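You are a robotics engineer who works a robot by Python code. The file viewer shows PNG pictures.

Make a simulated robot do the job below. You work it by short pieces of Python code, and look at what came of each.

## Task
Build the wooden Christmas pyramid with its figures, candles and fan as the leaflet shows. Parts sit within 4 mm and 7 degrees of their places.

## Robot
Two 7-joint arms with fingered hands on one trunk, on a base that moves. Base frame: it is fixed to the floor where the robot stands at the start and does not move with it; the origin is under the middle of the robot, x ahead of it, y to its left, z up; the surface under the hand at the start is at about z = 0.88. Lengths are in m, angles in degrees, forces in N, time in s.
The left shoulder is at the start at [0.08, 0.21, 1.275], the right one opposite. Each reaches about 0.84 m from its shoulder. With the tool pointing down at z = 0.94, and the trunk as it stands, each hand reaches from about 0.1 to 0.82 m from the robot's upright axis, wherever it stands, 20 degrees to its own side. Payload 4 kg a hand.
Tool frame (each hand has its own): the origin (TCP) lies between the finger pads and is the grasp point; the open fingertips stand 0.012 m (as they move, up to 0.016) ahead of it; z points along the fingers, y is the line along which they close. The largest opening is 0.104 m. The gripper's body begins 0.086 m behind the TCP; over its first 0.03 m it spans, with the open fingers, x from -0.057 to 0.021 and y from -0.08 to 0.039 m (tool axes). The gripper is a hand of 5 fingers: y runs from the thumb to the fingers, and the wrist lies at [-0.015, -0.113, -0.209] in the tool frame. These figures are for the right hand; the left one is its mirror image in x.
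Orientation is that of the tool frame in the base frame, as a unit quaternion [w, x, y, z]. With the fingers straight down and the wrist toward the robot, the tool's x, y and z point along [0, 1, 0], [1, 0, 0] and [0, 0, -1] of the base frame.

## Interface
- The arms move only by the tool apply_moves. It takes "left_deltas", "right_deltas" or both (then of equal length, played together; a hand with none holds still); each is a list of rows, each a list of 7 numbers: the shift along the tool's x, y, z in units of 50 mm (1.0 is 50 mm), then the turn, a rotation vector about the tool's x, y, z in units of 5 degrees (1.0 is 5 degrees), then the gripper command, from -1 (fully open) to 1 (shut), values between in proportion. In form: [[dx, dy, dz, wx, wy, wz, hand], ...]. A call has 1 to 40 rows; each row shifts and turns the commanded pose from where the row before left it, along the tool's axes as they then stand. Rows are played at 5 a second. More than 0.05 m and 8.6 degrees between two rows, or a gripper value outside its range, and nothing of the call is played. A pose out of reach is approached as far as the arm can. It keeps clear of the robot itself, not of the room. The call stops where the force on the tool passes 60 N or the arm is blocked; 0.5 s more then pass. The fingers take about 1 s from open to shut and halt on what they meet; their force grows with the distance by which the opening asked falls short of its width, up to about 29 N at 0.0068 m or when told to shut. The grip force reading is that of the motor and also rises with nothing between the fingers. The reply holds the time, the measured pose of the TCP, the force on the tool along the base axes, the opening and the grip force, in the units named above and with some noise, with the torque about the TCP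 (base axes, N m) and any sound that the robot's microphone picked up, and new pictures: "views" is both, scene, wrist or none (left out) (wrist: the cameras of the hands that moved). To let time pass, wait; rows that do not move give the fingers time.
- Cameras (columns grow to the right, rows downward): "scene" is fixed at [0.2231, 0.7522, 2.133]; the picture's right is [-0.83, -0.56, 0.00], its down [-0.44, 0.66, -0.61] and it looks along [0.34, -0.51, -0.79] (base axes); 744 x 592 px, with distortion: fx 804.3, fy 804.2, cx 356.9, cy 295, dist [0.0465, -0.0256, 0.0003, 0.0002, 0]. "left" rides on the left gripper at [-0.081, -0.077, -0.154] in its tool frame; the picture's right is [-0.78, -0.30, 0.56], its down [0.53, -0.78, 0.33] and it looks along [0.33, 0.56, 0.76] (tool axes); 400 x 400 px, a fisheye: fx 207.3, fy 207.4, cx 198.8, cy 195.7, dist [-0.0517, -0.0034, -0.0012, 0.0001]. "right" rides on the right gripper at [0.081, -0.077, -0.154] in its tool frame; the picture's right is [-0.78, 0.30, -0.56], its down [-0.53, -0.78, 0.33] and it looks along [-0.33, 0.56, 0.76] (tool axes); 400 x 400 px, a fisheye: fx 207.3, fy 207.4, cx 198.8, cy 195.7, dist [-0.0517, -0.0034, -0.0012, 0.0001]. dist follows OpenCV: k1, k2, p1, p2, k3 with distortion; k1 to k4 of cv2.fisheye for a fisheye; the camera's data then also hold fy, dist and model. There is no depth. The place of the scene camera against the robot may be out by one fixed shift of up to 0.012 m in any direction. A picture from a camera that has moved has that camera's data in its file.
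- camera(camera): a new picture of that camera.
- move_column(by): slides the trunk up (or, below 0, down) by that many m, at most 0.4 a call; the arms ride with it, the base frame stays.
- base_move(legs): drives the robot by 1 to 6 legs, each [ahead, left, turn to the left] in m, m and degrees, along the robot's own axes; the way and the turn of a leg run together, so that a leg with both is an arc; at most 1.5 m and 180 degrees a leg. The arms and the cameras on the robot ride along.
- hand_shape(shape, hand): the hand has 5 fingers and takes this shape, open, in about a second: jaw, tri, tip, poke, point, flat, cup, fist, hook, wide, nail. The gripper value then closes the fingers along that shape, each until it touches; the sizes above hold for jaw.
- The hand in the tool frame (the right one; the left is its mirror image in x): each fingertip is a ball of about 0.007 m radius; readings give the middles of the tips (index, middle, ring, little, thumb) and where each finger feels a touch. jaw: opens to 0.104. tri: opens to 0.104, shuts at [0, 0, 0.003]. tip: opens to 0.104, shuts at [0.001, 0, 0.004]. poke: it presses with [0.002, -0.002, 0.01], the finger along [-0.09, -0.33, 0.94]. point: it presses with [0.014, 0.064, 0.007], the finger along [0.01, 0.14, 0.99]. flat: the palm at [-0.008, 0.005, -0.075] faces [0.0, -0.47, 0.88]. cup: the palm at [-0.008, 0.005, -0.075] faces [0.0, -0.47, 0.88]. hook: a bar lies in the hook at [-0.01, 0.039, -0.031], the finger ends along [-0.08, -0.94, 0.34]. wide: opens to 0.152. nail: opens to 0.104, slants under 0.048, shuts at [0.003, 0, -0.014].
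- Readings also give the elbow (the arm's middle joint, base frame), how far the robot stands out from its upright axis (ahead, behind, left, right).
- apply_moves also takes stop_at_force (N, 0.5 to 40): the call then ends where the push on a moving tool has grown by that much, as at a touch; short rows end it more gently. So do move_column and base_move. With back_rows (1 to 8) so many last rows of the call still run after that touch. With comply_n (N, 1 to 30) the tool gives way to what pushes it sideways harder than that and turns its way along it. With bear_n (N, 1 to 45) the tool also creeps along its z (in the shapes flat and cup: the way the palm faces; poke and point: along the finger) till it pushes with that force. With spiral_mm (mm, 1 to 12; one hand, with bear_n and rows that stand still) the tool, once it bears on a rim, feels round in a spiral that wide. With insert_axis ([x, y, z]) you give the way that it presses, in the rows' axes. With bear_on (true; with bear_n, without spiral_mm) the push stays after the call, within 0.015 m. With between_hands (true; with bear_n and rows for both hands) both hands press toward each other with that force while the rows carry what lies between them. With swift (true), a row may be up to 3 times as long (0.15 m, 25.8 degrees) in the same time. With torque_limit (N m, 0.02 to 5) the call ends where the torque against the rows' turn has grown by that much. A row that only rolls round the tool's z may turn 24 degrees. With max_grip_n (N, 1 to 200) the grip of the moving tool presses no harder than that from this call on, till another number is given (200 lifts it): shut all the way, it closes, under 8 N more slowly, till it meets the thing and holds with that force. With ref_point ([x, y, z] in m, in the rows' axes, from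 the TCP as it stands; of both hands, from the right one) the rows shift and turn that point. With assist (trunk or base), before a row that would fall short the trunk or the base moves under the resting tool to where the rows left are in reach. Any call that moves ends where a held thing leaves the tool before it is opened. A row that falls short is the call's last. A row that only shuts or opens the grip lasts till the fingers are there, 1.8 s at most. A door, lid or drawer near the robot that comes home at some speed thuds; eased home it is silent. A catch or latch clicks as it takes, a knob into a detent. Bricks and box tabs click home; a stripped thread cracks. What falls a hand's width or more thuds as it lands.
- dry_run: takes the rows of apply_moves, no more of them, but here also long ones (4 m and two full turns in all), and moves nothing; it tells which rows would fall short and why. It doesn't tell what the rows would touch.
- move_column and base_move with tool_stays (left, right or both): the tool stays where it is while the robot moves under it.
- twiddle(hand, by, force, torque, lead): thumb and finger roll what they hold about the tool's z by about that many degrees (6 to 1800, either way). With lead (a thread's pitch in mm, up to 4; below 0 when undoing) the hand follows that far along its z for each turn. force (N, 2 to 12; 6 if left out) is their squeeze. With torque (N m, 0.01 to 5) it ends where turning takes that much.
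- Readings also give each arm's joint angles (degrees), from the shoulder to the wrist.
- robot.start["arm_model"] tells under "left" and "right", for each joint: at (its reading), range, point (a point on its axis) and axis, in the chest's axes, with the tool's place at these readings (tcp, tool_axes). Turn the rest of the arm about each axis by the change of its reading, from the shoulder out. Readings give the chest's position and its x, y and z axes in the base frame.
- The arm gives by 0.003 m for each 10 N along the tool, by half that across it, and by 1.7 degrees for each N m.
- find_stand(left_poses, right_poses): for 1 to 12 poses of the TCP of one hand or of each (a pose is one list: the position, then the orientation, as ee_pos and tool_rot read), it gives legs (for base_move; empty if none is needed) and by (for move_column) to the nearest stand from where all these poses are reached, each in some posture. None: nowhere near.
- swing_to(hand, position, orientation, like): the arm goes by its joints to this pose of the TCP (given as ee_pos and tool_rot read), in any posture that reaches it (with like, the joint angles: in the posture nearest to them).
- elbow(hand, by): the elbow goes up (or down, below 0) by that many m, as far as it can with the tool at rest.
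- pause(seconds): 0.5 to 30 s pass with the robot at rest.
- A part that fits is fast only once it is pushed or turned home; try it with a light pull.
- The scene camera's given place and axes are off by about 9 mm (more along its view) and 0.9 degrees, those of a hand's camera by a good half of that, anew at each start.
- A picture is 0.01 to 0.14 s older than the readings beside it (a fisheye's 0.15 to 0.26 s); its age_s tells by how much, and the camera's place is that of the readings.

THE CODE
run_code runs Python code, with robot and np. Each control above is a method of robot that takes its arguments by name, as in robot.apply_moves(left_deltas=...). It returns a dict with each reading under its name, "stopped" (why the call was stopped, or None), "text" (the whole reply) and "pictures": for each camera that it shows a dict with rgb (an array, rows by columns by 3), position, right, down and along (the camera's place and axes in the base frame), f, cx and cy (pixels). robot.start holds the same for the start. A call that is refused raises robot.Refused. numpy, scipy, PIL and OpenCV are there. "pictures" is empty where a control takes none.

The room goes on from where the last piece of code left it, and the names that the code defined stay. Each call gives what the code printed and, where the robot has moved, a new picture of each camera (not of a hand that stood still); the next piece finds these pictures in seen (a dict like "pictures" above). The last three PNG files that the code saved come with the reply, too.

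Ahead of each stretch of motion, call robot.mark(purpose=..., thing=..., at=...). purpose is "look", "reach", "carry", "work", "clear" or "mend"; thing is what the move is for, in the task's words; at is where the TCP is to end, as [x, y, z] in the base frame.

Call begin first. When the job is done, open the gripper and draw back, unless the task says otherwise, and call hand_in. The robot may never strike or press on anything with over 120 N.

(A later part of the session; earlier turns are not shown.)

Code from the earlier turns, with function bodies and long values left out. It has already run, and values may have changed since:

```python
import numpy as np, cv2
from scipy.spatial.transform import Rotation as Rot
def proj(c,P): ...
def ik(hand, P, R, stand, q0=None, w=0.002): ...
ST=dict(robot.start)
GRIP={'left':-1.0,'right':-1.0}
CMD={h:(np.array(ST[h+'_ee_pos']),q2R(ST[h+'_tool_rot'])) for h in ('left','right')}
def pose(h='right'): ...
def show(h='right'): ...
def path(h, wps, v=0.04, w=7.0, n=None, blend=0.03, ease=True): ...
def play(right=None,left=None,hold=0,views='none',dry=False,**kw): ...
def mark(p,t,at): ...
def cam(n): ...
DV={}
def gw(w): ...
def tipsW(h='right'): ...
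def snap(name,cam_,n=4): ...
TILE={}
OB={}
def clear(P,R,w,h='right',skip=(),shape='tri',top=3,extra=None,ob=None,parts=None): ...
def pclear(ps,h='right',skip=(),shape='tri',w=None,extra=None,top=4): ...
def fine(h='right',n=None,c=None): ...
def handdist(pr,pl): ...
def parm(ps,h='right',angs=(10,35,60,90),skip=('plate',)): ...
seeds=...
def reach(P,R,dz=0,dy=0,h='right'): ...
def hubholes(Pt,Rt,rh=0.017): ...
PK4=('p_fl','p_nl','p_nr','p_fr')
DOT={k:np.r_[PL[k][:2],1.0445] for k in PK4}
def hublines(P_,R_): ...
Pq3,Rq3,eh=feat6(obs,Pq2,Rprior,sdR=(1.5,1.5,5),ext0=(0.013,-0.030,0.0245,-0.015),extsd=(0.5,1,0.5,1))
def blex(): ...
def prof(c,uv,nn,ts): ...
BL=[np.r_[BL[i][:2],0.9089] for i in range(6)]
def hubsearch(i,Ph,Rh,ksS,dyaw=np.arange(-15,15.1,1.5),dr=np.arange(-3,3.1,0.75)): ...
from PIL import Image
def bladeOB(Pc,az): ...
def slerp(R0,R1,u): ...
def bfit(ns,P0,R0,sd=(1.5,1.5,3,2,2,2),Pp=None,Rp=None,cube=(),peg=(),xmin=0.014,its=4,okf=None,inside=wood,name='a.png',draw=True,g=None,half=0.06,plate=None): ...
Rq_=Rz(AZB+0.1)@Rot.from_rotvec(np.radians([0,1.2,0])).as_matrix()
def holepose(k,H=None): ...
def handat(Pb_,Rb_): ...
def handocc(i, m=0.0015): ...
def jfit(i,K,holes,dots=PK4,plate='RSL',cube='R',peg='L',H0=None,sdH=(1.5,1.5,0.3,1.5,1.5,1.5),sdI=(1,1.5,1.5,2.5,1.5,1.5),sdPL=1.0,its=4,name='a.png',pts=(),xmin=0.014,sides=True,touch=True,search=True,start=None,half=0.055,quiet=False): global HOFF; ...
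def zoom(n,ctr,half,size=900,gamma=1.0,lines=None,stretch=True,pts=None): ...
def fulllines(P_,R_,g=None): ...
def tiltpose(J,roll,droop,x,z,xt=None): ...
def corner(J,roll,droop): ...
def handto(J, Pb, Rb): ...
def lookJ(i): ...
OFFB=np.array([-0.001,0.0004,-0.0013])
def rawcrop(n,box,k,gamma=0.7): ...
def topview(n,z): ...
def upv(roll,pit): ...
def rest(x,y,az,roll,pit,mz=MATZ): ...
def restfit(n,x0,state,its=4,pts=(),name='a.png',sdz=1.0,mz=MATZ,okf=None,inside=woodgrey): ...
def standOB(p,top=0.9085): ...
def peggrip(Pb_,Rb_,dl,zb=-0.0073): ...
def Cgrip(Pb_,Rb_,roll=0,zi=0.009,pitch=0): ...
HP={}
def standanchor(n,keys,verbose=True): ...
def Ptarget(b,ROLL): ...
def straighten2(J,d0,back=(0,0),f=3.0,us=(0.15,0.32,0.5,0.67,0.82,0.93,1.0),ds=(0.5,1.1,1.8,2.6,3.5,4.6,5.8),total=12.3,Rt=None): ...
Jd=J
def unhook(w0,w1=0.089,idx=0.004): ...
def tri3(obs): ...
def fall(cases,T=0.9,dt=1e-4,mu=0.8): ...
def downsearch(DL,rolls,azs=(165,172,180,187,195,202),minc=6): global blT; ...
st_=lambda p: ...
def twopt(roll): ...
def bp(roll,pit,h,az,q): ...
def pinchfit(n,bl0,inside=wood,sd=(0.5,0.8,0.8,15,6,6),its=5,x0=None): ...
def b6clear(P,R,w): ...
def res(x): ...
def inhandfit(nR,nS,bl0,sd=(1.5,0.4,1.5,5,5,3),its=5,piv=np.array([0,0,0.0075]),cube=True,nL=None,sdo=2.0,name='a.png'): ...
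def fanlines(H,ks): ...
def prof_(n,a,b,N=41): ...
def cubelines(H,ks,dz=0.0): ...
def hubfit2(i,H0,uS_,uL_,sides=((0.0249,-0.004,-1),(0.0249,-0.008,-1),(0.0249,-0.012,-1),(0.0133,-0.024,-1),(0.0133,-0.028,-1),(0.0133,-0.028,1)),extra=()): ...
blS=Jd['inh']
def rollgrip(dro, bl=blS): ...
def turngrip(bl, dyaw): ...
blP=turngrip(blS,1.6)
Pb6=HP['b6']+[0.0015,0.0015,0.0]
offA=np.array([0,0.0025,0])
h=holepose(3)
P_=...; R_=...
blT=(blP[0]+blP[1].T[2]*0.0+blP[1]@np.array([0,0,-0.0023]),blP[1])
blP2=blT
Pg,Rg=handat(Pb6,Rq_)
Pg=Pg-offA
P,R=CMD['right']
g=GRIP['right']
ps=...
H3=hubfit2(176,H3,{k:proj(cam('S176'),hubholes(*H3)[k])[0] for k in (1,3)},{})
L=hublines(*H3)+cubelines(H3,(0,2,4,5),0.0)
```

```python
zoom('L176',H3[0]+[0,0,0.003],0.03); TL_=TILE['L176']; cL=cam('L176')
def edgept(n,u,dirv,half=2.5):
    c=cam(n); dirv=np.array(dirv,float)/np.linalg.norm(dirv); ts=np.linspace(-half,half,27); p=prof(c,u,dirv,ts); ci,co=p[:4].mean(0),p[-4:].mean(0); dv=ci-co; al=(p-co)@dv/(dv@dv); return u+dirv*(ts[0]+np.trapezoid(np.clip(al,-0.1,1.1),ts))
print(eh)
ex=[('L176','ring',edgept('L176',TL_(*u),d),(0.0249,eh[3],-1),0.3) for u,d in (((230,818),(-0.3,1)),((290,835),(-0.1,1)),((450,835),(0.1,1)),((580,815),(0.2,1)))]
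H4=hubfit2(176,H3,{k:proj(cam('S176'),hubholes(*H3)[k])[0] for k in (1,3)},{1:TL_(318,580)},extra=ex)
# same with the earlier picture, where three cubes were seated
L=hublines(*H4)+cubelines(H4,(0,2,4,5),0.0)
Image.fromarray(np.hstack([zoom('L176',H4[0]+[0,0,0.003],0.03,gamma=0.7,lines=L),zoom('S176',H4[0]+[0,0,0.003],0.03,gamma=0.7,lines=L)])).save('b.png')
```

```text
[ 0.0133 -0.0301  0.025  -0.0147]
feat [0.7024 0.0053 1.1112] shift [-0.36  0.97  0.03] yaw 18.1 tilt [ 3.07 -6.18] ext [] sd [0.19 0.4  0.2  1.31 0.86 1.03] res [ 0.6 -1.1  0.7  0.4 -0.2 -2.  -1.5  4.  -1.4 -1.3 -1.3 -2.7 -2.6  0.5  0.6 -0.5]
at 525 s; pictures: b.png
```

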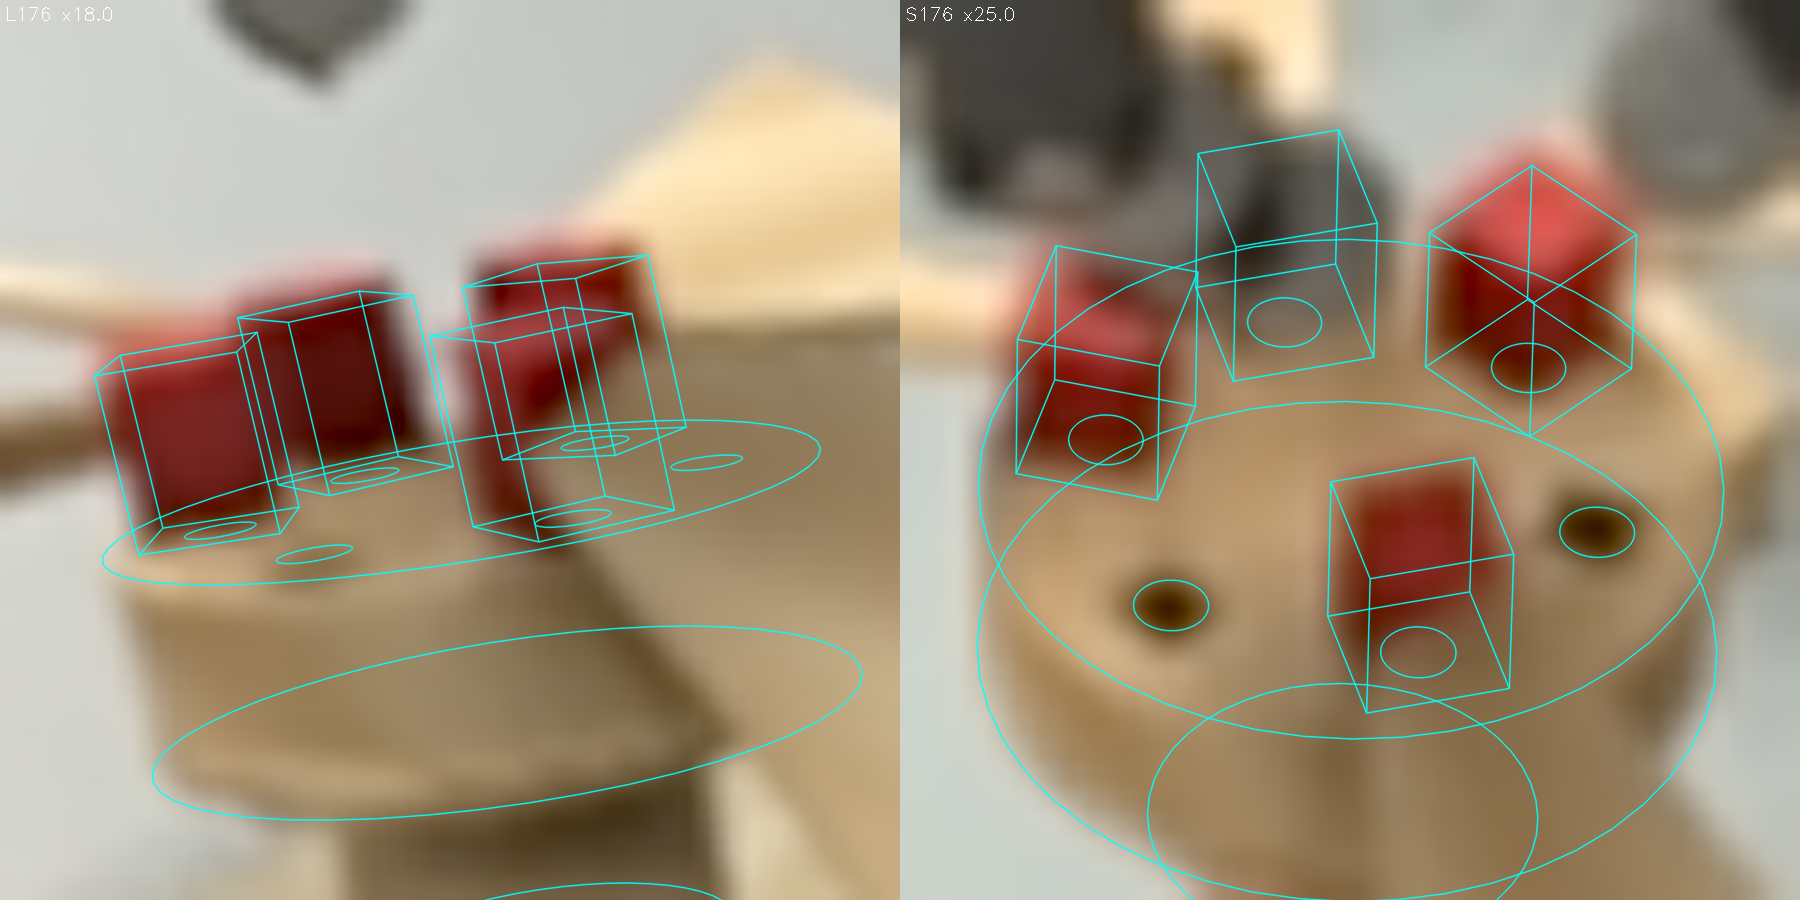

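```python
HUB=((H3[0]+H4[0])/2,slerp(H3[1],H4[1],0.4)); print(HUB[0],np.degrees(Rot.from_matrix(HUB[1]).as_euler('ZYX')))
P,R=CMD['right']; g=gw(0.087); Pp=Pg+[0,0,0.005]
ps=path('right',[(np.array([0.675,-0.07,1.195]),slerp(R,Rg,0.2),gw(0.04)),(np.array([0.645,-0.30,1.10]),slerp(R,Rg,0.72),g),(Pp+[0,0.004,0.06],slerp(R,Rg,0.98),g),(Pp+[0,0,0.015],Rg,g)],v=0.04,w=7.0,blend=0.05)
ps=ps[:-1]+[(Pp+[0,0,z],Rg,g) for z in (0.013,0.005,0.001,0)]
print(len(ps),pclear(ps,'right',shape='tip',top=6),parm(ps,'right'),min(handdist(ps,[CMD['left']])))
print(play(right=ps,dry=True))
```

```text
[0.7026 0.0048 1.1111] [16.9689  0.1953  2.1003]
20 [(1.3, 'blade6', 'thumb', 17), (8.3, 'table', 'thumb', 19), (23.7, 'fan137', 'index', 0), (24.8, 'fan257', 'index', 0), (26.3, 'fan17', 'index', 0), (27.3, 'fan317', 'index', 0)] (137, 'fan257', 10, 0) 111
every row is in reach
right fingertips at the last pose, as now bent (base frame): [[0.647, -0.443, 0.914], [0.622, -0.432, 0.961], [0.615, -0.445, 0.975], [0.612, -0.453, 0.984], [0.62, -0.443, 0.911]]
at 525 s; pictures: scene
```

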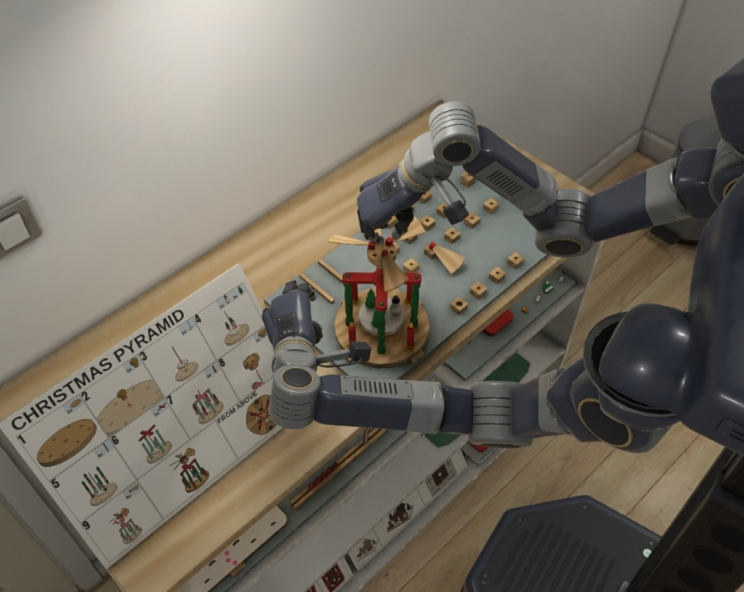

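```python
g=gw(0.094); ux=Rq_[:,0]
ps=path('right',[(np.array([0.675,-0.07,1.195]),slerp(R,Rg,0.2),gw(0.04)),(np.array([0.642,-0.30,1.10]),slerp(R,Rg,0.72),g),(Pp+[0,0.004,0.06]+ux*0.006,slerp(R,Rg,0.98),g),(Pp+[0,0,0.024]+ux*0.004,Rg,g)],v=0.04,w=7.0,blend=0.05)
ps=ps[:-1]+[(Pp+[0,0,z]+ux*a,Rg,g) for z,a in ((0.022,0.004),(0.012,0.0035),(0.005,0.002),(0.001,0.0007),(0,0))]
print(len(ps),pclear([(p+offA,r_,g_) for p,r_,g_ in ps],'right',shape='tip',top=4))
mark('reach','blade',Pg)
r=play(right=ps,hold=4); show('right')
snap('R177','right',6); snap('S177','scene',6); fine('right','R177')
Pa,Ra=standanchor('R177',['n3','n4','b3','b4']); off=Pa-CMD['right'][0]
Pb_,Rb_=bfit(['R177'],Pb6,Rq_,sd=(1.5,1.5,0.7,2,1.5,3),cube=('R177',),okf={'R177':handocc(177,off=off)})
print(Pb_-Pb6,((tipsW()[[0,4]]+off-Pb_)@Rb_*1e3).round(1))
```

```text
20 [(4.1, 'blade6', 'thumb', 19), (7.6, 'table', 'thumb', 19), (23.8, 'fan137', 'index', 0), (25.2, 'fan257', 'index', 0)]
t 530.1 right P [ 0.6349 -0.4419  0.9159] err mm [ 1.5  1.4 -2.8] rot err [0.2  0.14 0.21] F [-0.4, -0.7, -0.4] T [-0.03, -0.05, 0.02] w 0.0927 gf 0.2 stopped None
fine right [ 0.6338 -0.4425  0.9156] vs cmd mm [ 0.3  0.8 -3.1] deg [0.2  0.12 0.23]
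R177 ['b3', 'b4'] cam off [-2.2  1.6  1.1  0.1 -0.  -0. ] res [[0.1, -0.2], [-0.1, 0.2]]
bfit [ 0.6647 -0.4417  0.9073] d [ 0.  -2.3 -0.7 -0.9 -0.4 -0.3] sd [0.5 0.5 0.3 0.8 0.3 0.2] [('R177', 'p', 51, -0.07, 0.28), ('R177', 'c', 10, 0.05, 0.4)]
[ 0.     -0.0023 -0.0007] [[-20.5  -4.7  14.4]
 [ 84.4  19.5  -2.3]]
at 530 s; pictures: scene, right, a.png
```

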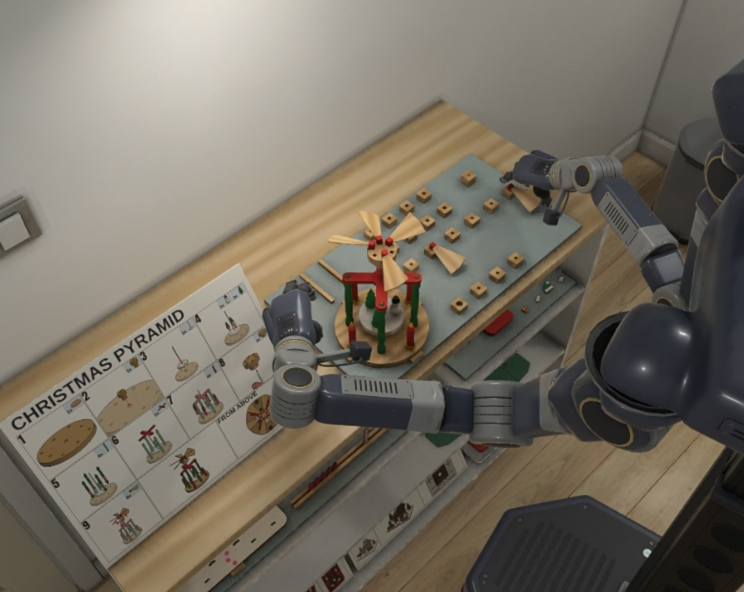

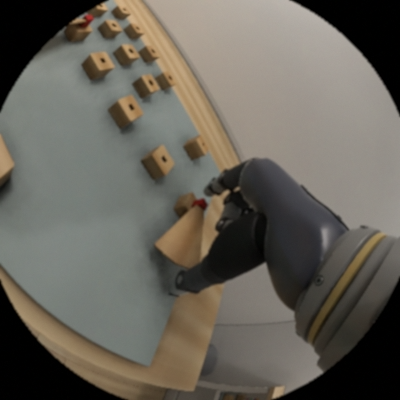

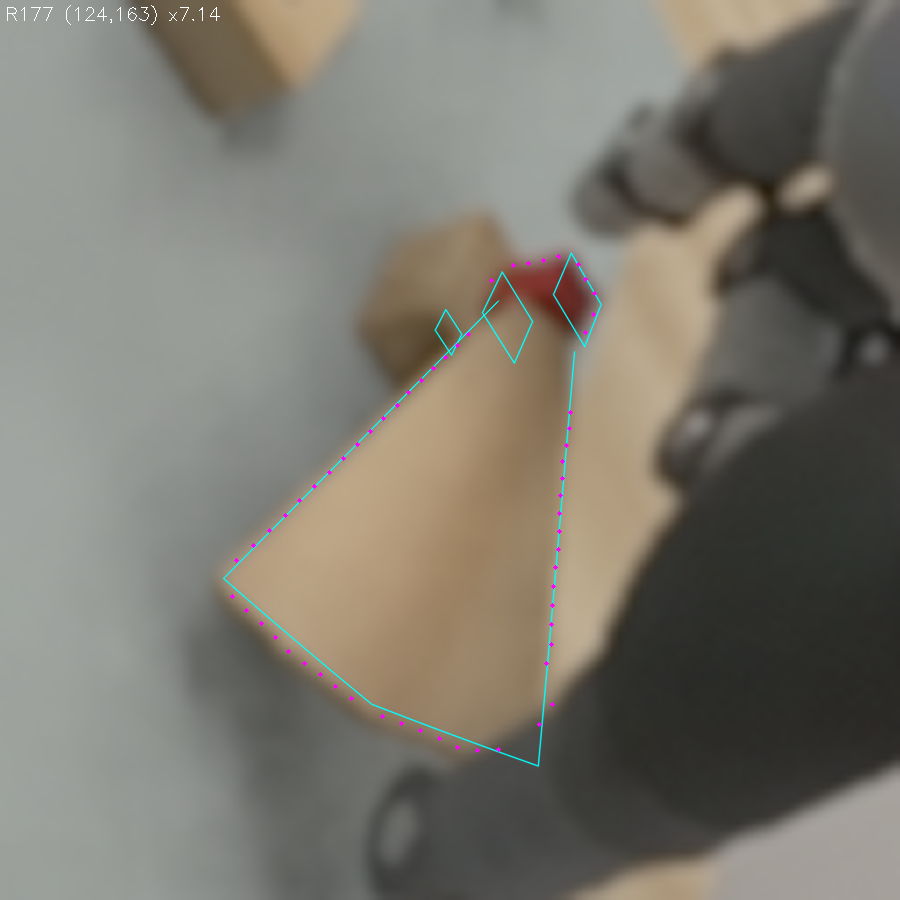

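```python
DV.pop('R177',None)
Pb_,Rb_=bfit(['R177'],BL[5]+OFFB+[0,-0.002,0],Rq_,sd=(2,2,1.0,2,1.5,3),cube=('R177',),okf={'R177':handocc(177)})
print(((tipsW()[[0,4]]-Pb_)@Rb_*1e3).round(1))
blT=blP2; Pg,Rg=handat(Pb_,Rb_); P,R=CMD['right']; print(((Pg-P)*1e3).round(1),np.degrees(Rot.from_matrix(Rg@R.T).as_rotvec()).round(1))
for w in (0.094,0.085,0.078,0.07): print(w,clear(Pg,Rg,w,shape='tip',top=2))
```

```text
bfit [ 0.6668 -0.4433  0.9063] d [ 1.6 -0.8 -1.3 -1.  -0.5 -0.3] sd [0.5 0.5 0.3 0.8 0.3 0.2] [('R177', 'p', 50, -0.07, 0.22), ('R177', 'c', 10, 0.06, 0.41)]
[[-20.6  -4.8  14.3]
 [ 84.3  19.6  -2.3]]
[ 1.8 -2.2 -3.5] [ 0.9  0.1 -0.5]
0.094 [(1.2, 'table', 'thumb'), (3.4, 'blade6', 'thumb')]
0.085 [(0.2, 'blade6', 'thumb'), (2.0, 'table', 'thumb')]
0.078 [(-2.2, 'blade6', 'thumb'), (2.7, 'table', 'thumb')]
0.07 [(-5.0, 'blade6', 'thumb'), (3.4, 'table', 'thumb')]
at 530 s; pictures: a.png
```

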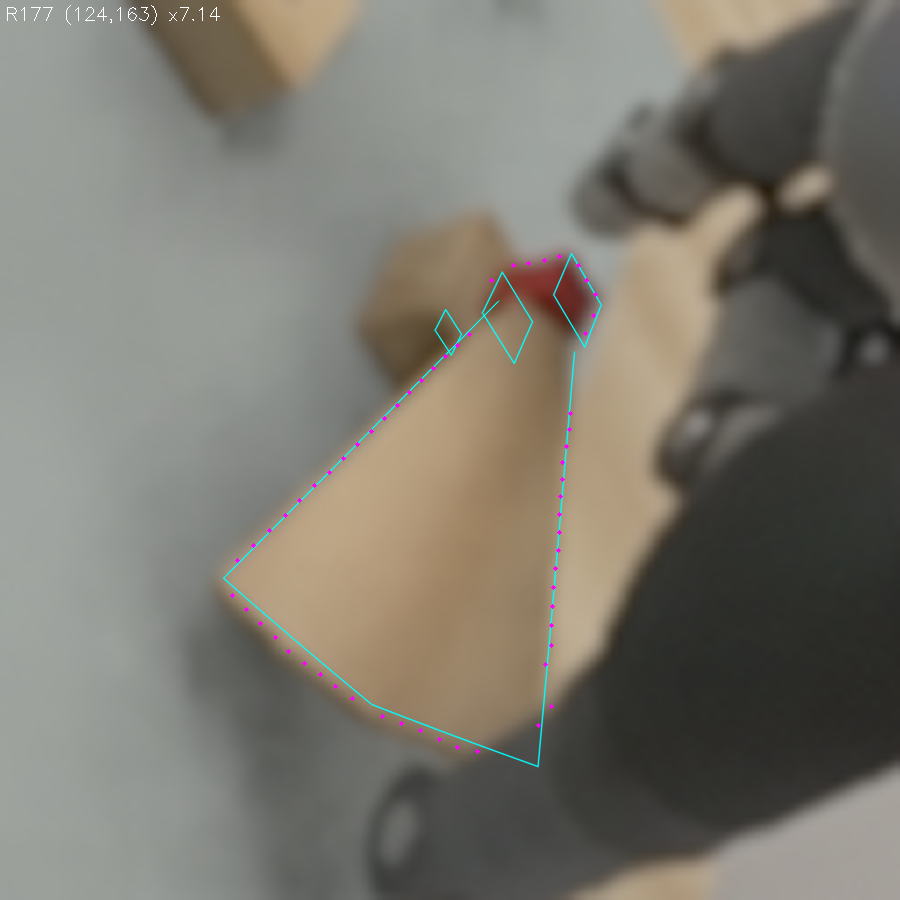

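```python
Pb6r=np.array([0.6665,-0.4427,0.9070]); Rb6=Rb_; Pg,Rg=handat(Pb6r,Rb6); P,R=CMD['right']; Pt=Pg+0.7*np.array([0.3,0.8,-3.1])*1e-3
ps=[(P+(Pt-P)*a,slerp(R,Rg,a),gw(w)) for a,w in ((0.4,0.091),(0.8,0.088),(1,0.086))]
r=play(right=ps,hold=3,stop_at_force=2.5); show('right')
snap('R178','right',6); fine('right','R178'); print(((CMD['right'][0]-Pg)*1e3).round(1))
Pb_,Rb_=bfit(['R178'],Pb6r,Rb6,sd=(2,2,0.2,2,1.5,3),cube=('R178',),okf={'R178':handocc(178)})
print(((tipsW()[[0,4]]-Pb_)@Rb_*1e3).round(1),((handat(Pb_,Rb_)[0]-CMD['right'][0])*1e3).round(1))
```

```text
t 531.5 right P [ 0.6351 -0.4431  0.9133] err mm [0. 0. 0.] rot err [0. 0. 0.] F [0.5, -1.1, 0.4] T [0.01, 0.0, -0.06] w 0.08 gf 8.9 stopped stopped in row 4 (right hand): the force on the tool changed by as much as was asked; the commanded pose now lies on the row's line, as far along as the tool got
fine right [ 0.6348 -0.4432  0.9132] vs cmd mm [-0.3 -0.1 -0.1] deg [ 0.08 -0.01 -0.01]
[-0.5  0.9  0.4]
bfit [ 0.6671 -0.4428  0.9071] d [ 0.6 -0.1  0.1  1.3  0.7  1.4] sd [0.5 0.4 0.2 0.8 0.5 0.3] [('R178', 'p', 45, 0.01, 0.25), ('R178', 'c', 7, 0.13, 0.37)]
[[-8.3  1.7  8.3]
 [70.5 17.3 -3.2]] [ 1.1 -1.6 -0.5]
at 532 s; pictures: scene, right, a.png
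```

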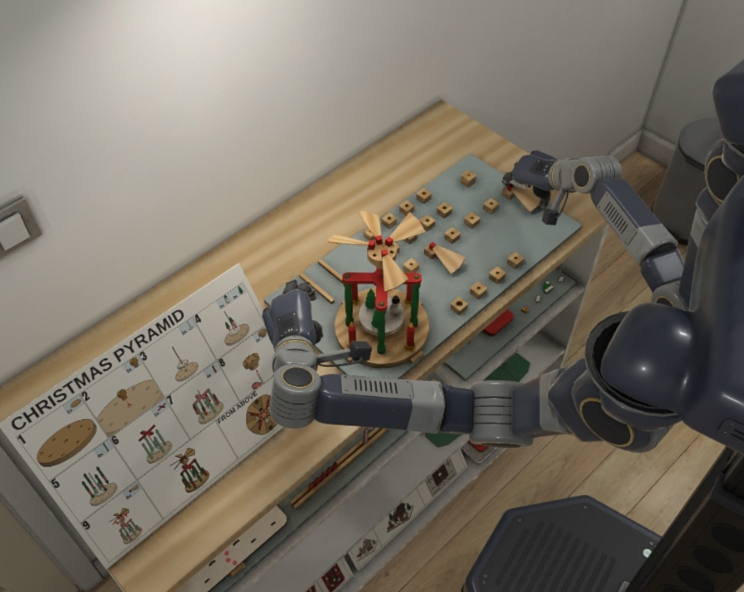

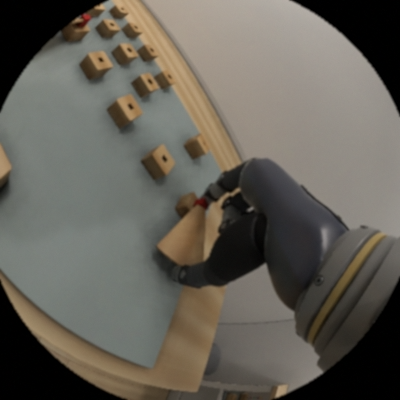

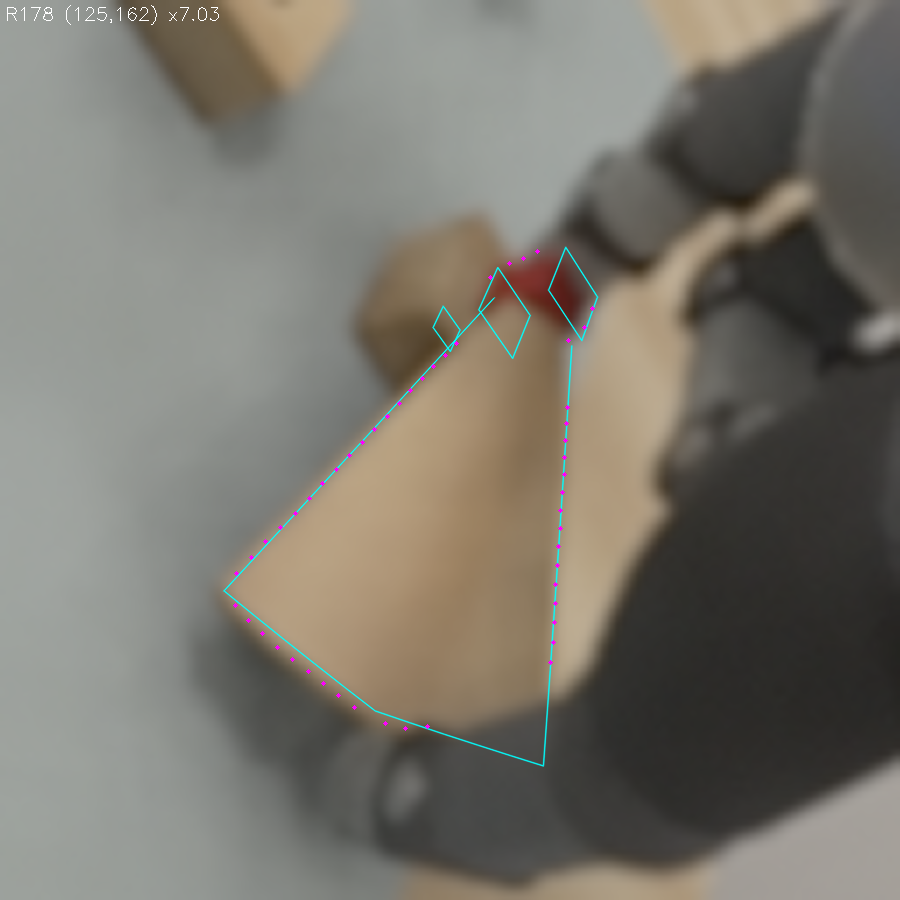

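```python
print(ST['right_touch'],ST['right_fingertips'])
P,R=CMD['right']; GRIP['right']=1.0
ps=[(P,R,1.0)]+[(P+[0,0,z],R,1.0) for z in (0.0015,0.004,0.0065,0.009,0.0115,0.014,0.018)]
mark('carry','blade',handat(holepose(3)['Hk'],holepose(3)['Rk'])[0])
r=play(right=ps,hold=2,max_grip_n=9); show('right'); print(ST['right_touch'],ST['right_fingertips'])
snap('R179','right',8); snap('S179','scene',6); fine('right','R179')
P,R=CMD['right']; Pb_,Rb_=bfit(['R179'],P+R@blP[0],R@blP[1],sd=(1.5,1.5,2,2.5,2,2),cube=('R179',),okf={'R179':handocc(179)})
print(((tipsW()[[0,4]]-Pb_)@Rb_*1e3).round(1))
```

```text
[[0.0013, 0.0368, -0.0001], None, None, None, [0.0015, -0.0392, -0.0156]] [[-0.0007, 0.0397, 0.0056], [-0.0091, -0.0031, -0.0543], [-0.0249, -0.007, -0.0611], [-0.0358, -0.006, -0.0673], [-0.0008, -0.0414, 0.0041]]
t 534.8 right P [ 0.6351 -0.4429  0.9312] err mm [0.3 0.3 0. ] rot err [ 0.16 -0.07  0.04] F [0.0, 0.7, 0.0] T [0.01, 0.01, -0.02] w 0.0656 gf 8.9 stopped None
[[0.0008, 0.0365, 0.0006], None, None, None, [-0.0006, -0.0376, -0.0152]] [[0.0006, 0.041, 0.0046], [-0.0086, -0.0022, -0.0593], [-0.0247, -0.0045, -0.0664], [-0.0367, -0.006, -0.0706], [0.0001, -0.038, 0.0028]]
fine right [ 0.6351 -0.4431  0.9317] vs cmd mm [0.4 0.1 0.5] deg [ 0.09 -0.05  0.04]
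bfit [ 0.6666 -0.4419  0.9263] d [ 0.3 -0.2 -2.  -1.4 -1.7 -0.1] sd [0.7 0.7 0.5 1.  0.5 0.3] [('R179', 'p', 43, -0.01, 0.24), ('R179', 'c', 8, -0.26, 0.39)]
[[-9.8 -0.1  8.6]
 [66.1 17.7 -4.3]]
at 535 s; pictures: scene, right, a.png
```

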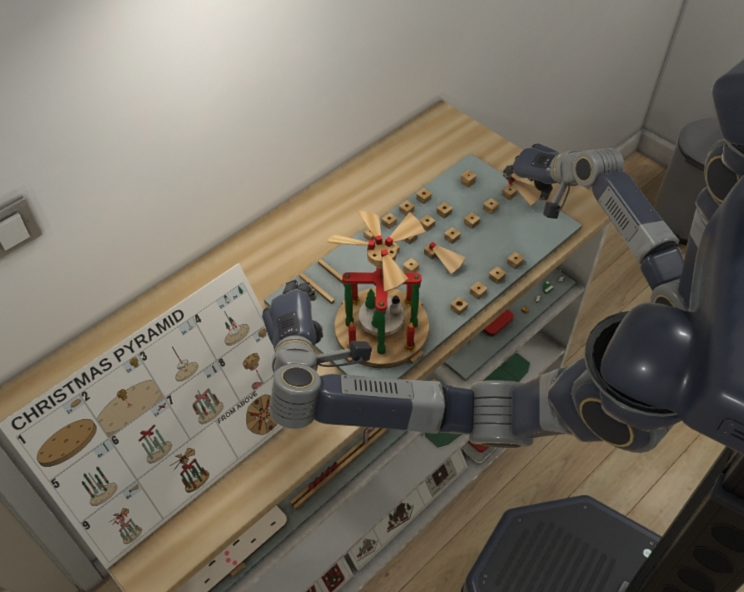

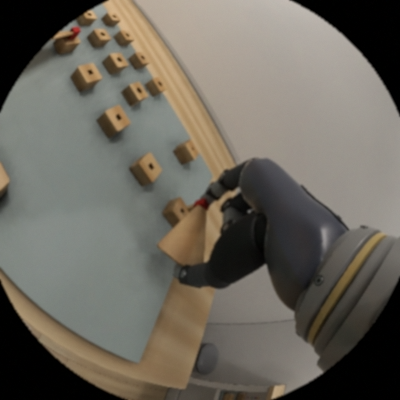

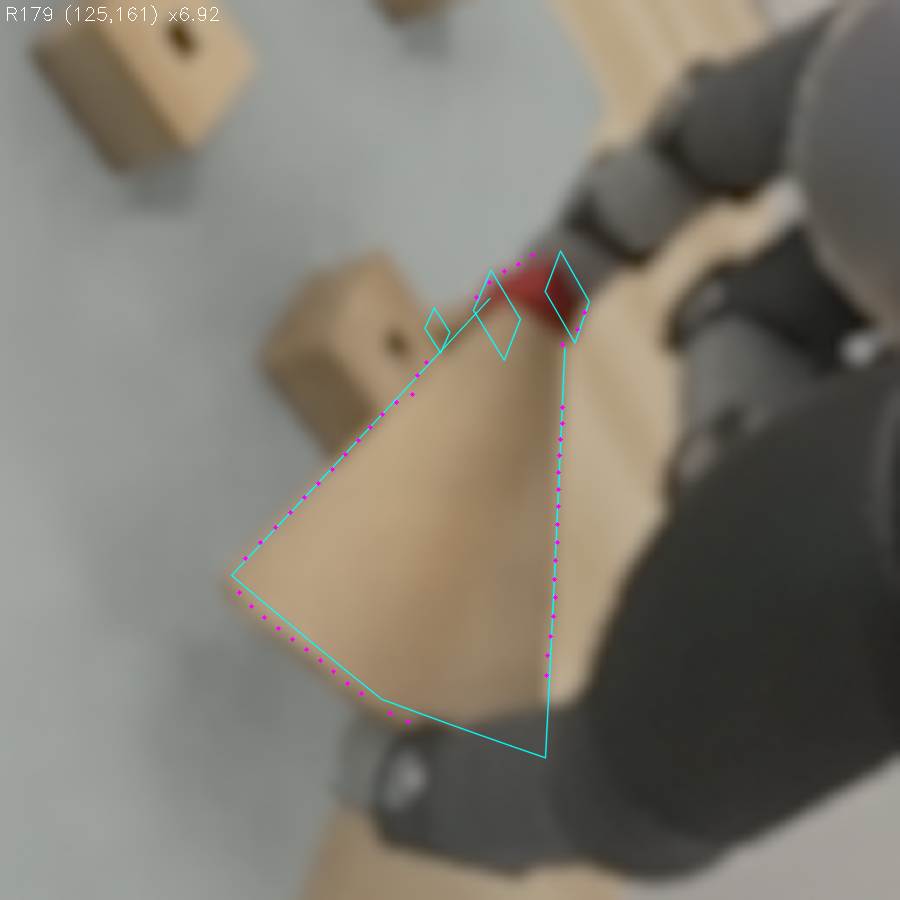

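```python
blT=(R.T@(Pb_-P),R.T@Rb_)
lookJ(180)
H0=hubsearch(180,*HUB,[1,3],dyaw=np.arange(-4,4.1,1.0),dr=np.arange(-3,3.1,0.75))
HUB=hubfit2(180,(H0[0],H0[1]),{k:proj(cam('S180'),hubholes(*H0)[k])[0] for k in (1,3)},{1:proj(cam('L180'),hubholes(*H0)[1])[0]})
OB['fan137']=bladeOB(holepose(2)['Hk'],137)
RO,DR,K=-7.5,-8,3
Pe,Re=handat(*tiltpose(holepose(K),RO,DR,2.5,9)); P,R=CMD['right']
ps=path('right',[(P+[0,0.012,0.05],slerp(R,Re,0.05),1.0),(np.array([0.625,-0.24,1.12]),slerp(R,Re,0.5),1.0),(np.array([0.64,-0.075,1.19]),slerp(R,Re,0.92),1.0),(Pe+[-0.002,-0.004,0.028],Re,1.0),(Pe+[0,0,0.006],Re,1.0)],v=0.036,w=7.0,blend=0.05)
ps=ps[:-1]+[(Pe+[0,0,z],Re,1.0) for z in (0.005,0.0015,0)]
print(len(ps),pclear(ps,'right',shape='tip',w=0.069,top=5),pclear(ps[2:],'right',shape='tip',w=0.069,extra=blex(),top=5),parm(ps,'right'),min(handdist(ps,[CMD['left']])))
print(play(right=ps,dry=True))
L=hublines(*HUB)+fanlines(HUB,(0,2,4,5))
Image.fromarray(np.hstack([zoom('S180',HUB[0],0.10,lines=L,gamma=0.8),zoom('L180',HUB[0],0.10,lines=L,gamma=0.7)])).save('a.png')
```

```text
fine right [ 0.6351 -0.4431  0.9317] vs cmd mm [0. 0. 0.] deg [0. 0. 0.]
feat [0.703  0.0046 1.1111] shift [-0.3  -0.21  0.01] yaw 17.6 tilt [ 0.8  -2.18] ext [] sd [0.17 0.32 0.19 1.56 1.03 0.82] res [ 0.  -0.2 -0.1  0.2  0.9  0.1  0.9 -1.8 -1.6  0.7  1.   0.6]
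20 [(-2.9, 'blade6', 'thumb', 0), (7.3, 'fan257', 'index', 19), (11.1, 'fan137', 'index', 19), (12.8, 'fan317', 'index', 19), (17.2, 'fan17', 'index', 19)] [(4.5, 'fan257', 'held', 17), (7.9, 'fan137', 'held', 17), (10.8, 'blade6', 'thumb', 0), (10.9, 'hub', 'held', 17), (12.8, 'fan317', 'index', 17)] (164, 'fan257', 10, 18) 134
every row is in reach
right fingertips at the last pose, as now bent (base frame): [[0.698, 0.001, 1.138], [0.654, -0.019, 1.198], [0.658, -0.032, 1.208], [0.661, -0.043, 1.215], [0.629, -0.037, 1.132]]
at 535 s; pictures: scene, a.png
```

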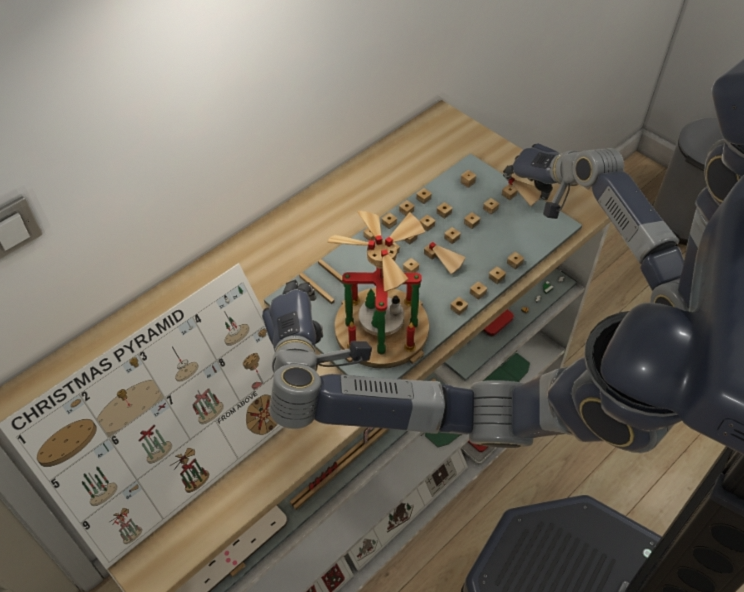

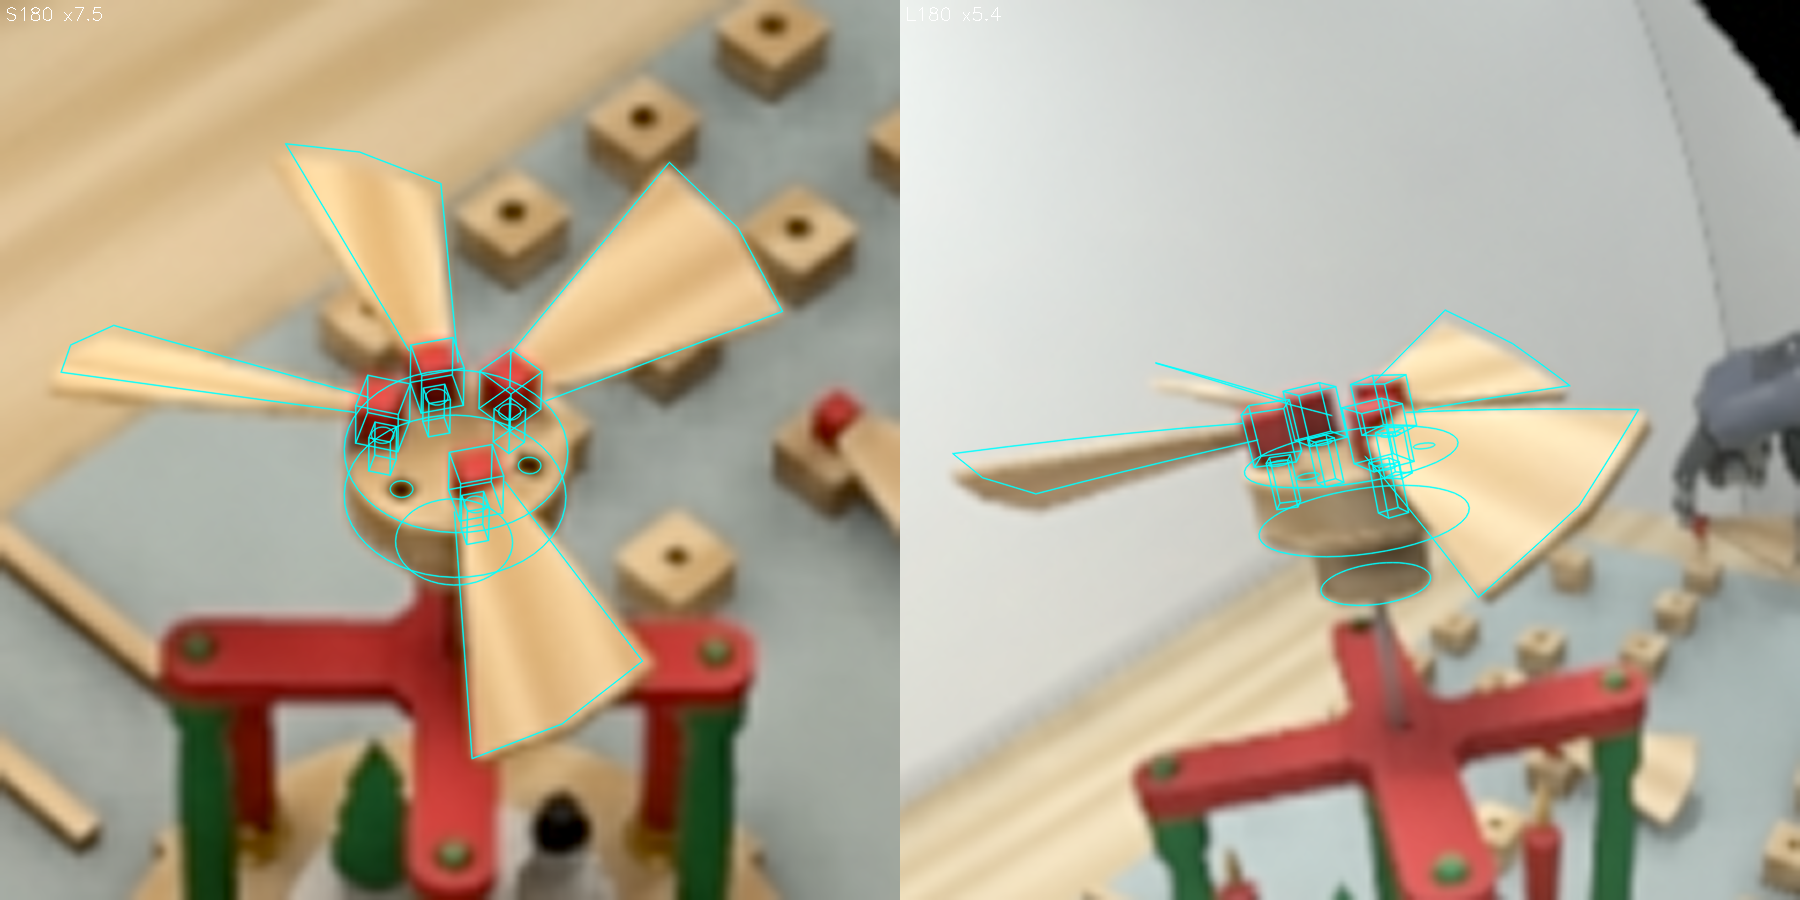

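```python
OB['blade6']=standOB(Pb6)
ps=path('right',[(P+[0,0.012,0.05],slerp(R,Re,0.05),1.0),(np.array([0.625,-0.24,1.12]),slerp(R,Re,0.5),1.0),(np.array([0.645,-0.07,1.19]),slerp(R,Re,0.94),1.0),(Pe+[0,-0.001,0.024],Re,1.0)],v=0.036,w=7.0,blend=0.05)
ps=ps[:-1]+[(Pe+[0,y,z],Re,1.0) for y,z in ((-0.0012,0.023),(0,0.014),(0,0.006),(0,0.0015),(0,0))]
print(len(ps),pclear(ps,'right',shape='tip',w=0.069,top=3),pclear(ps[2:],'right',shape='tip',w=0.069,extra=blex(),top=4))
r=play(right=ps,hold=4); show('right'); print(ST['right_touch'])
err0=pose('right')[0]-CMD['right'][0]; Pcmd=CMD['right'][0].copy()
lookJ(181); err0=CMD['right'][0]-Pcmd
P,R=CMD['right']; Pb_,Rb_=P+R@blT[0],R@blT[1]; L=hublines(*HUB)+fulllines(Pb_,Rb_); hk=holepose(K)['Hk']
Image.fromarray(np.hstack([zoom(n,hk+[0,0,0.008],0.05,size=660,lines=L,gamma=0.7) for n in ('R181','S181','L181')])).save('a.png')
Image.fromarray(np.hstack([zoom(n,hk+[0,0,0.008],0.05,size=660,gamma=0.7) for n in ('R181','S181','L181')])).save('b.png')
```

```text
21 [(7.3, 'fan257', 'index', 20), (11.1, 'fan137', 'index', 20), (12.8, 'fan317', 'index', 20)] [(4.5, 'fan257', 'held', 18), (7.9, 'fan137', 'held', 18), (10.9, 'hub', 'held', 18), (12.8, 'fan317', 'index', 18)]
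t 539.9 right P [ 0.6618 -0.0179  1.1395] err mm [ 0.8  0.8 -0.2] rot err [-0.19  0.16 -0.04] F [-0.8, -0.7, 0.4] T [-0.01, 0.01, 0.0] w 0.0658 gf 9.2 stopped None
[[0.0012, 0.0372, 0.0009], None, None, None, [-0.0005, -0.0375, -0.0162]]
fine right [ 0.6613 -0.0175  1.1402] vs cmd mm [0.3 1.2 0.4] deg [-0.05  0.14 -0.09]
at 540 s; pictures: scene, right, a.png, b.png
```

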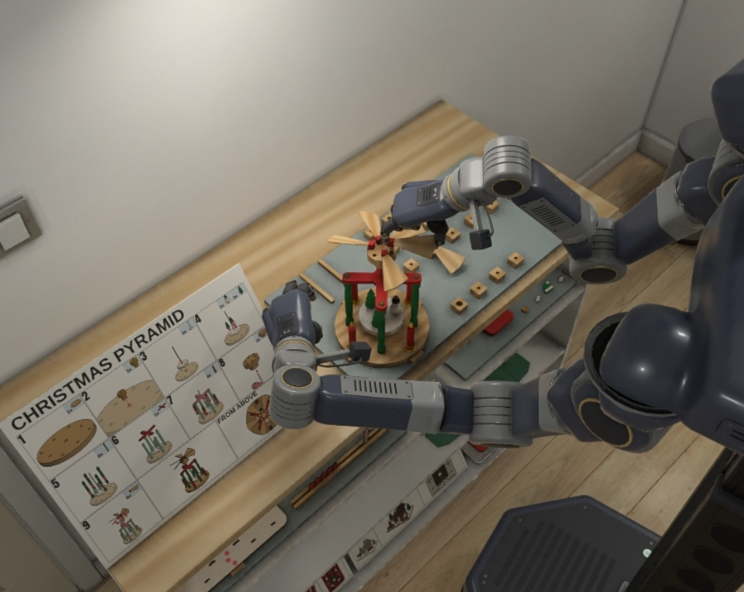

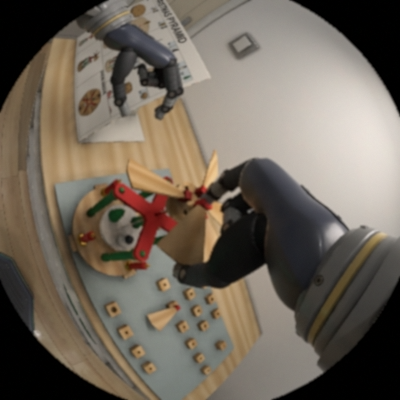

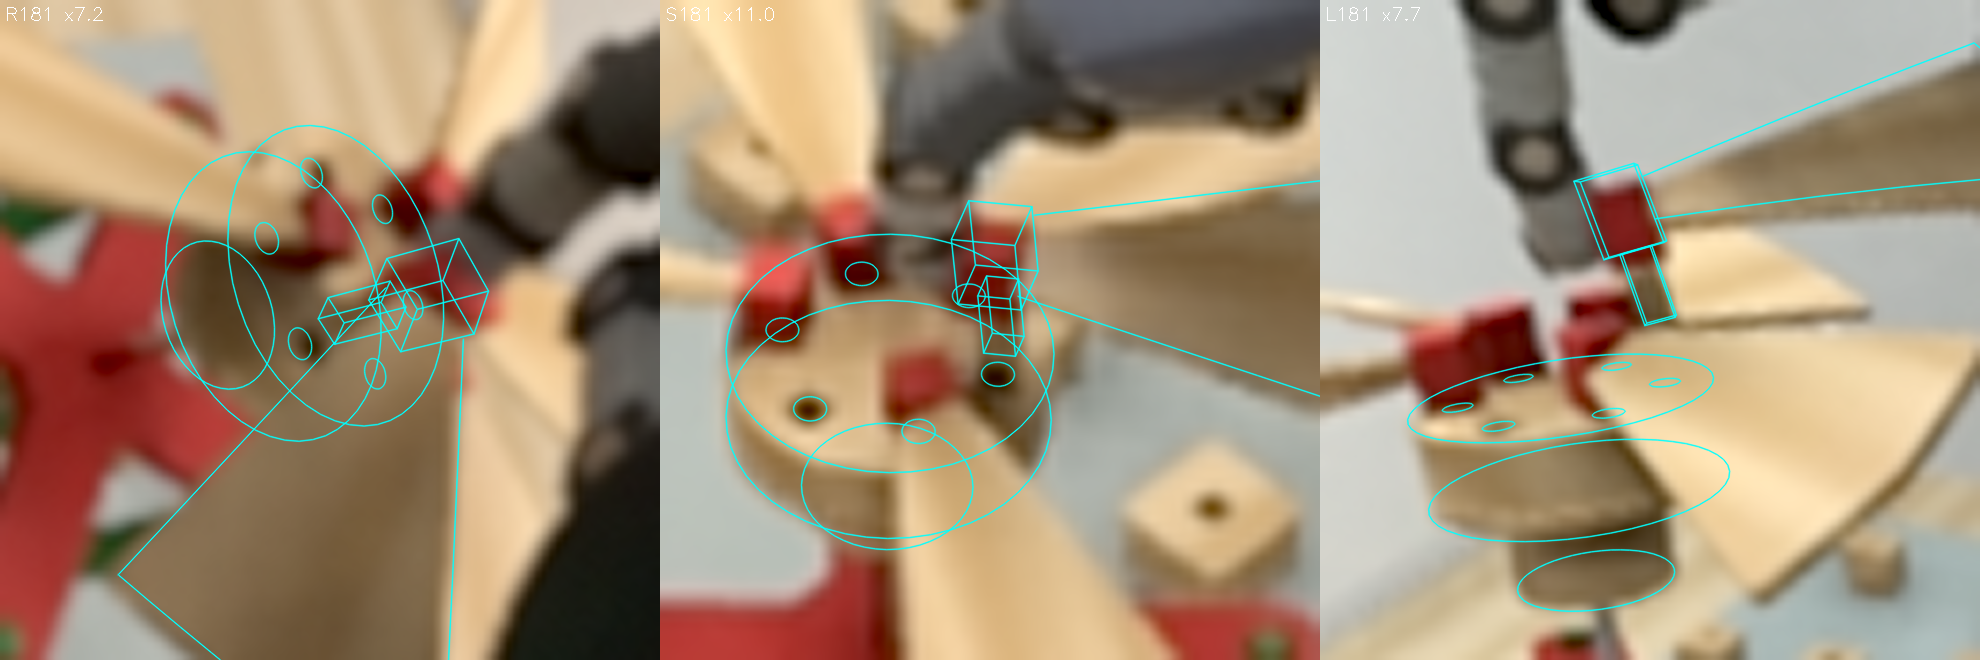

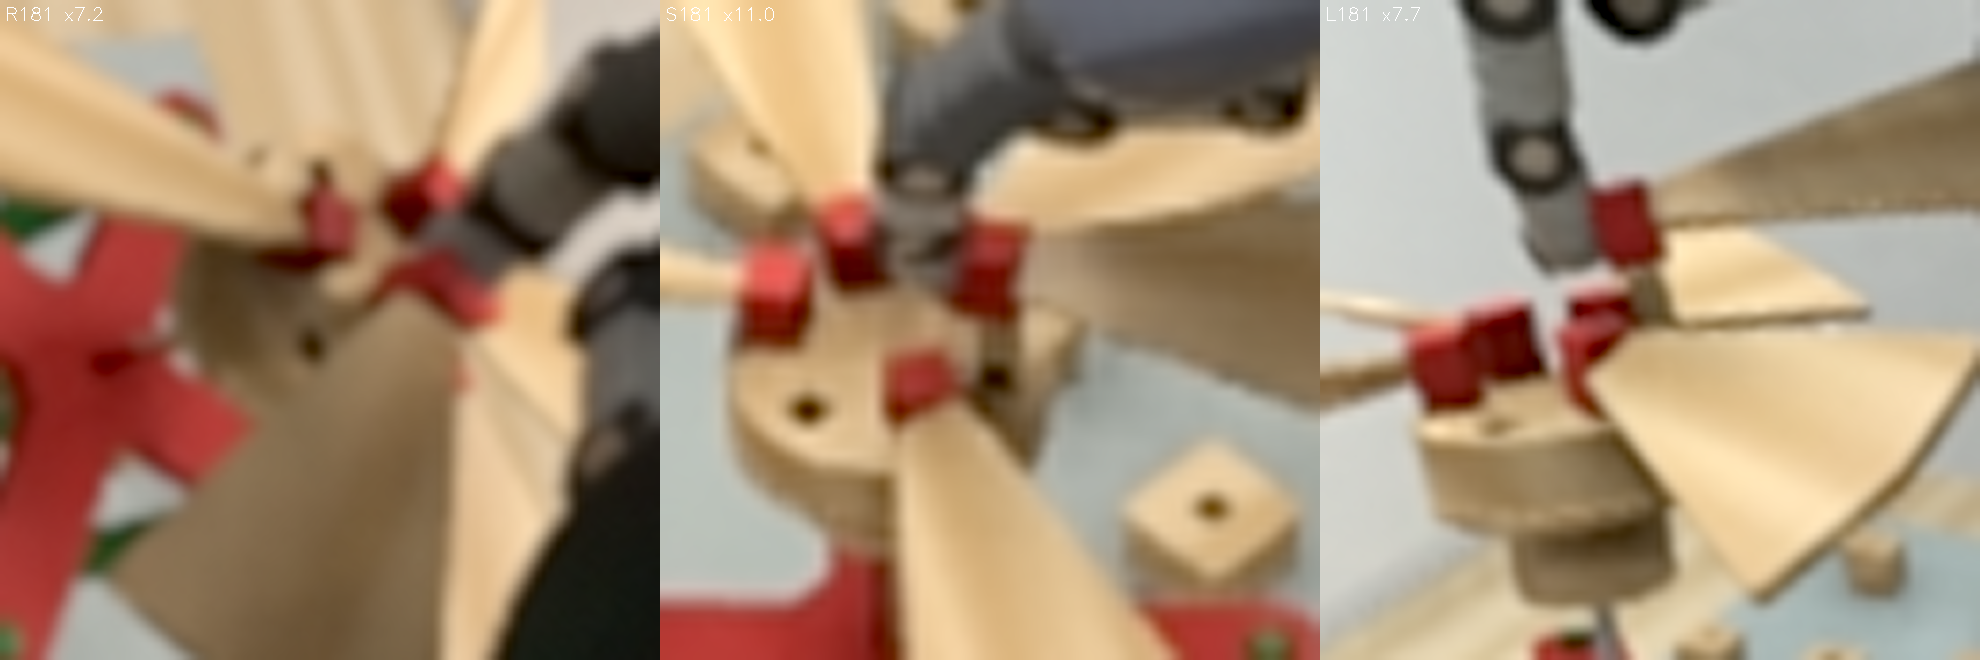

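```python
print([ (k,proj(cam('R181'),DOT[k])[0].round(0)) for k in PK4])
J=jfit(181,K,{'R':[3],'S':[1,3],'L':[1]},dots=('p_nl','p_nr'),plate='RSL',cube='L',peg='L',clean=[('R179','pc')],sdPL=0.05,touch=False,sdI=(1.2,1.2,1.5,2.0,1.5,1.5),sdH=(0.4,0.4,0.2,1.2,1.2,0.8),search=False)
print(corner(J,RO,DR))
```

```text
[('p_fl', array([167., 181.])), ('p_nl', array([120., 189.])), ('p_nr', array([141., 253.])), ('p_fr', array([185., 234.]))]
pts [('Rh', -1.3, -0.2), ('Sh', 0.5, -0.1), ('Sh', 2.7, -3.5), ('Lh', 0.2, 0.1), ('Rd', 0.1, -0.5), ('Rd', 0.0, 0.5)]
edges [('Rp', 40, 1.0), ('Sp', 28, 1.1), ('Lp', 37, 1.0), ('Lc', 13, 1.1), ('Lg', 9, 1.0), ('Rp', 14, 1.3), ('Rc', 9, 0.9)] rest []
hub [0.7028 0.0047 1.1111] yaw 16.7 tilt [ 0.9 -2.2] hand off [-0.8  1.  -1.1  0.2  0.1  0.1] in hand [-0.1  0.5  0.1  1.3  1.2 -0.2] frame [0.  0.1] peg 11.0 grow [-0.07  0.05 -0.14  0.09 -0.05  0.05]
tip-hole [ 1.59 -3.25  8.8 ] sd [0.27 0.53 0.31] roll,droop,yaw [-6.3 -6.9  0.7] sd [0.9 0.3 0.3]
[1.8712 3.5933 8.2293]
at 540 s; pictures: a.png
```

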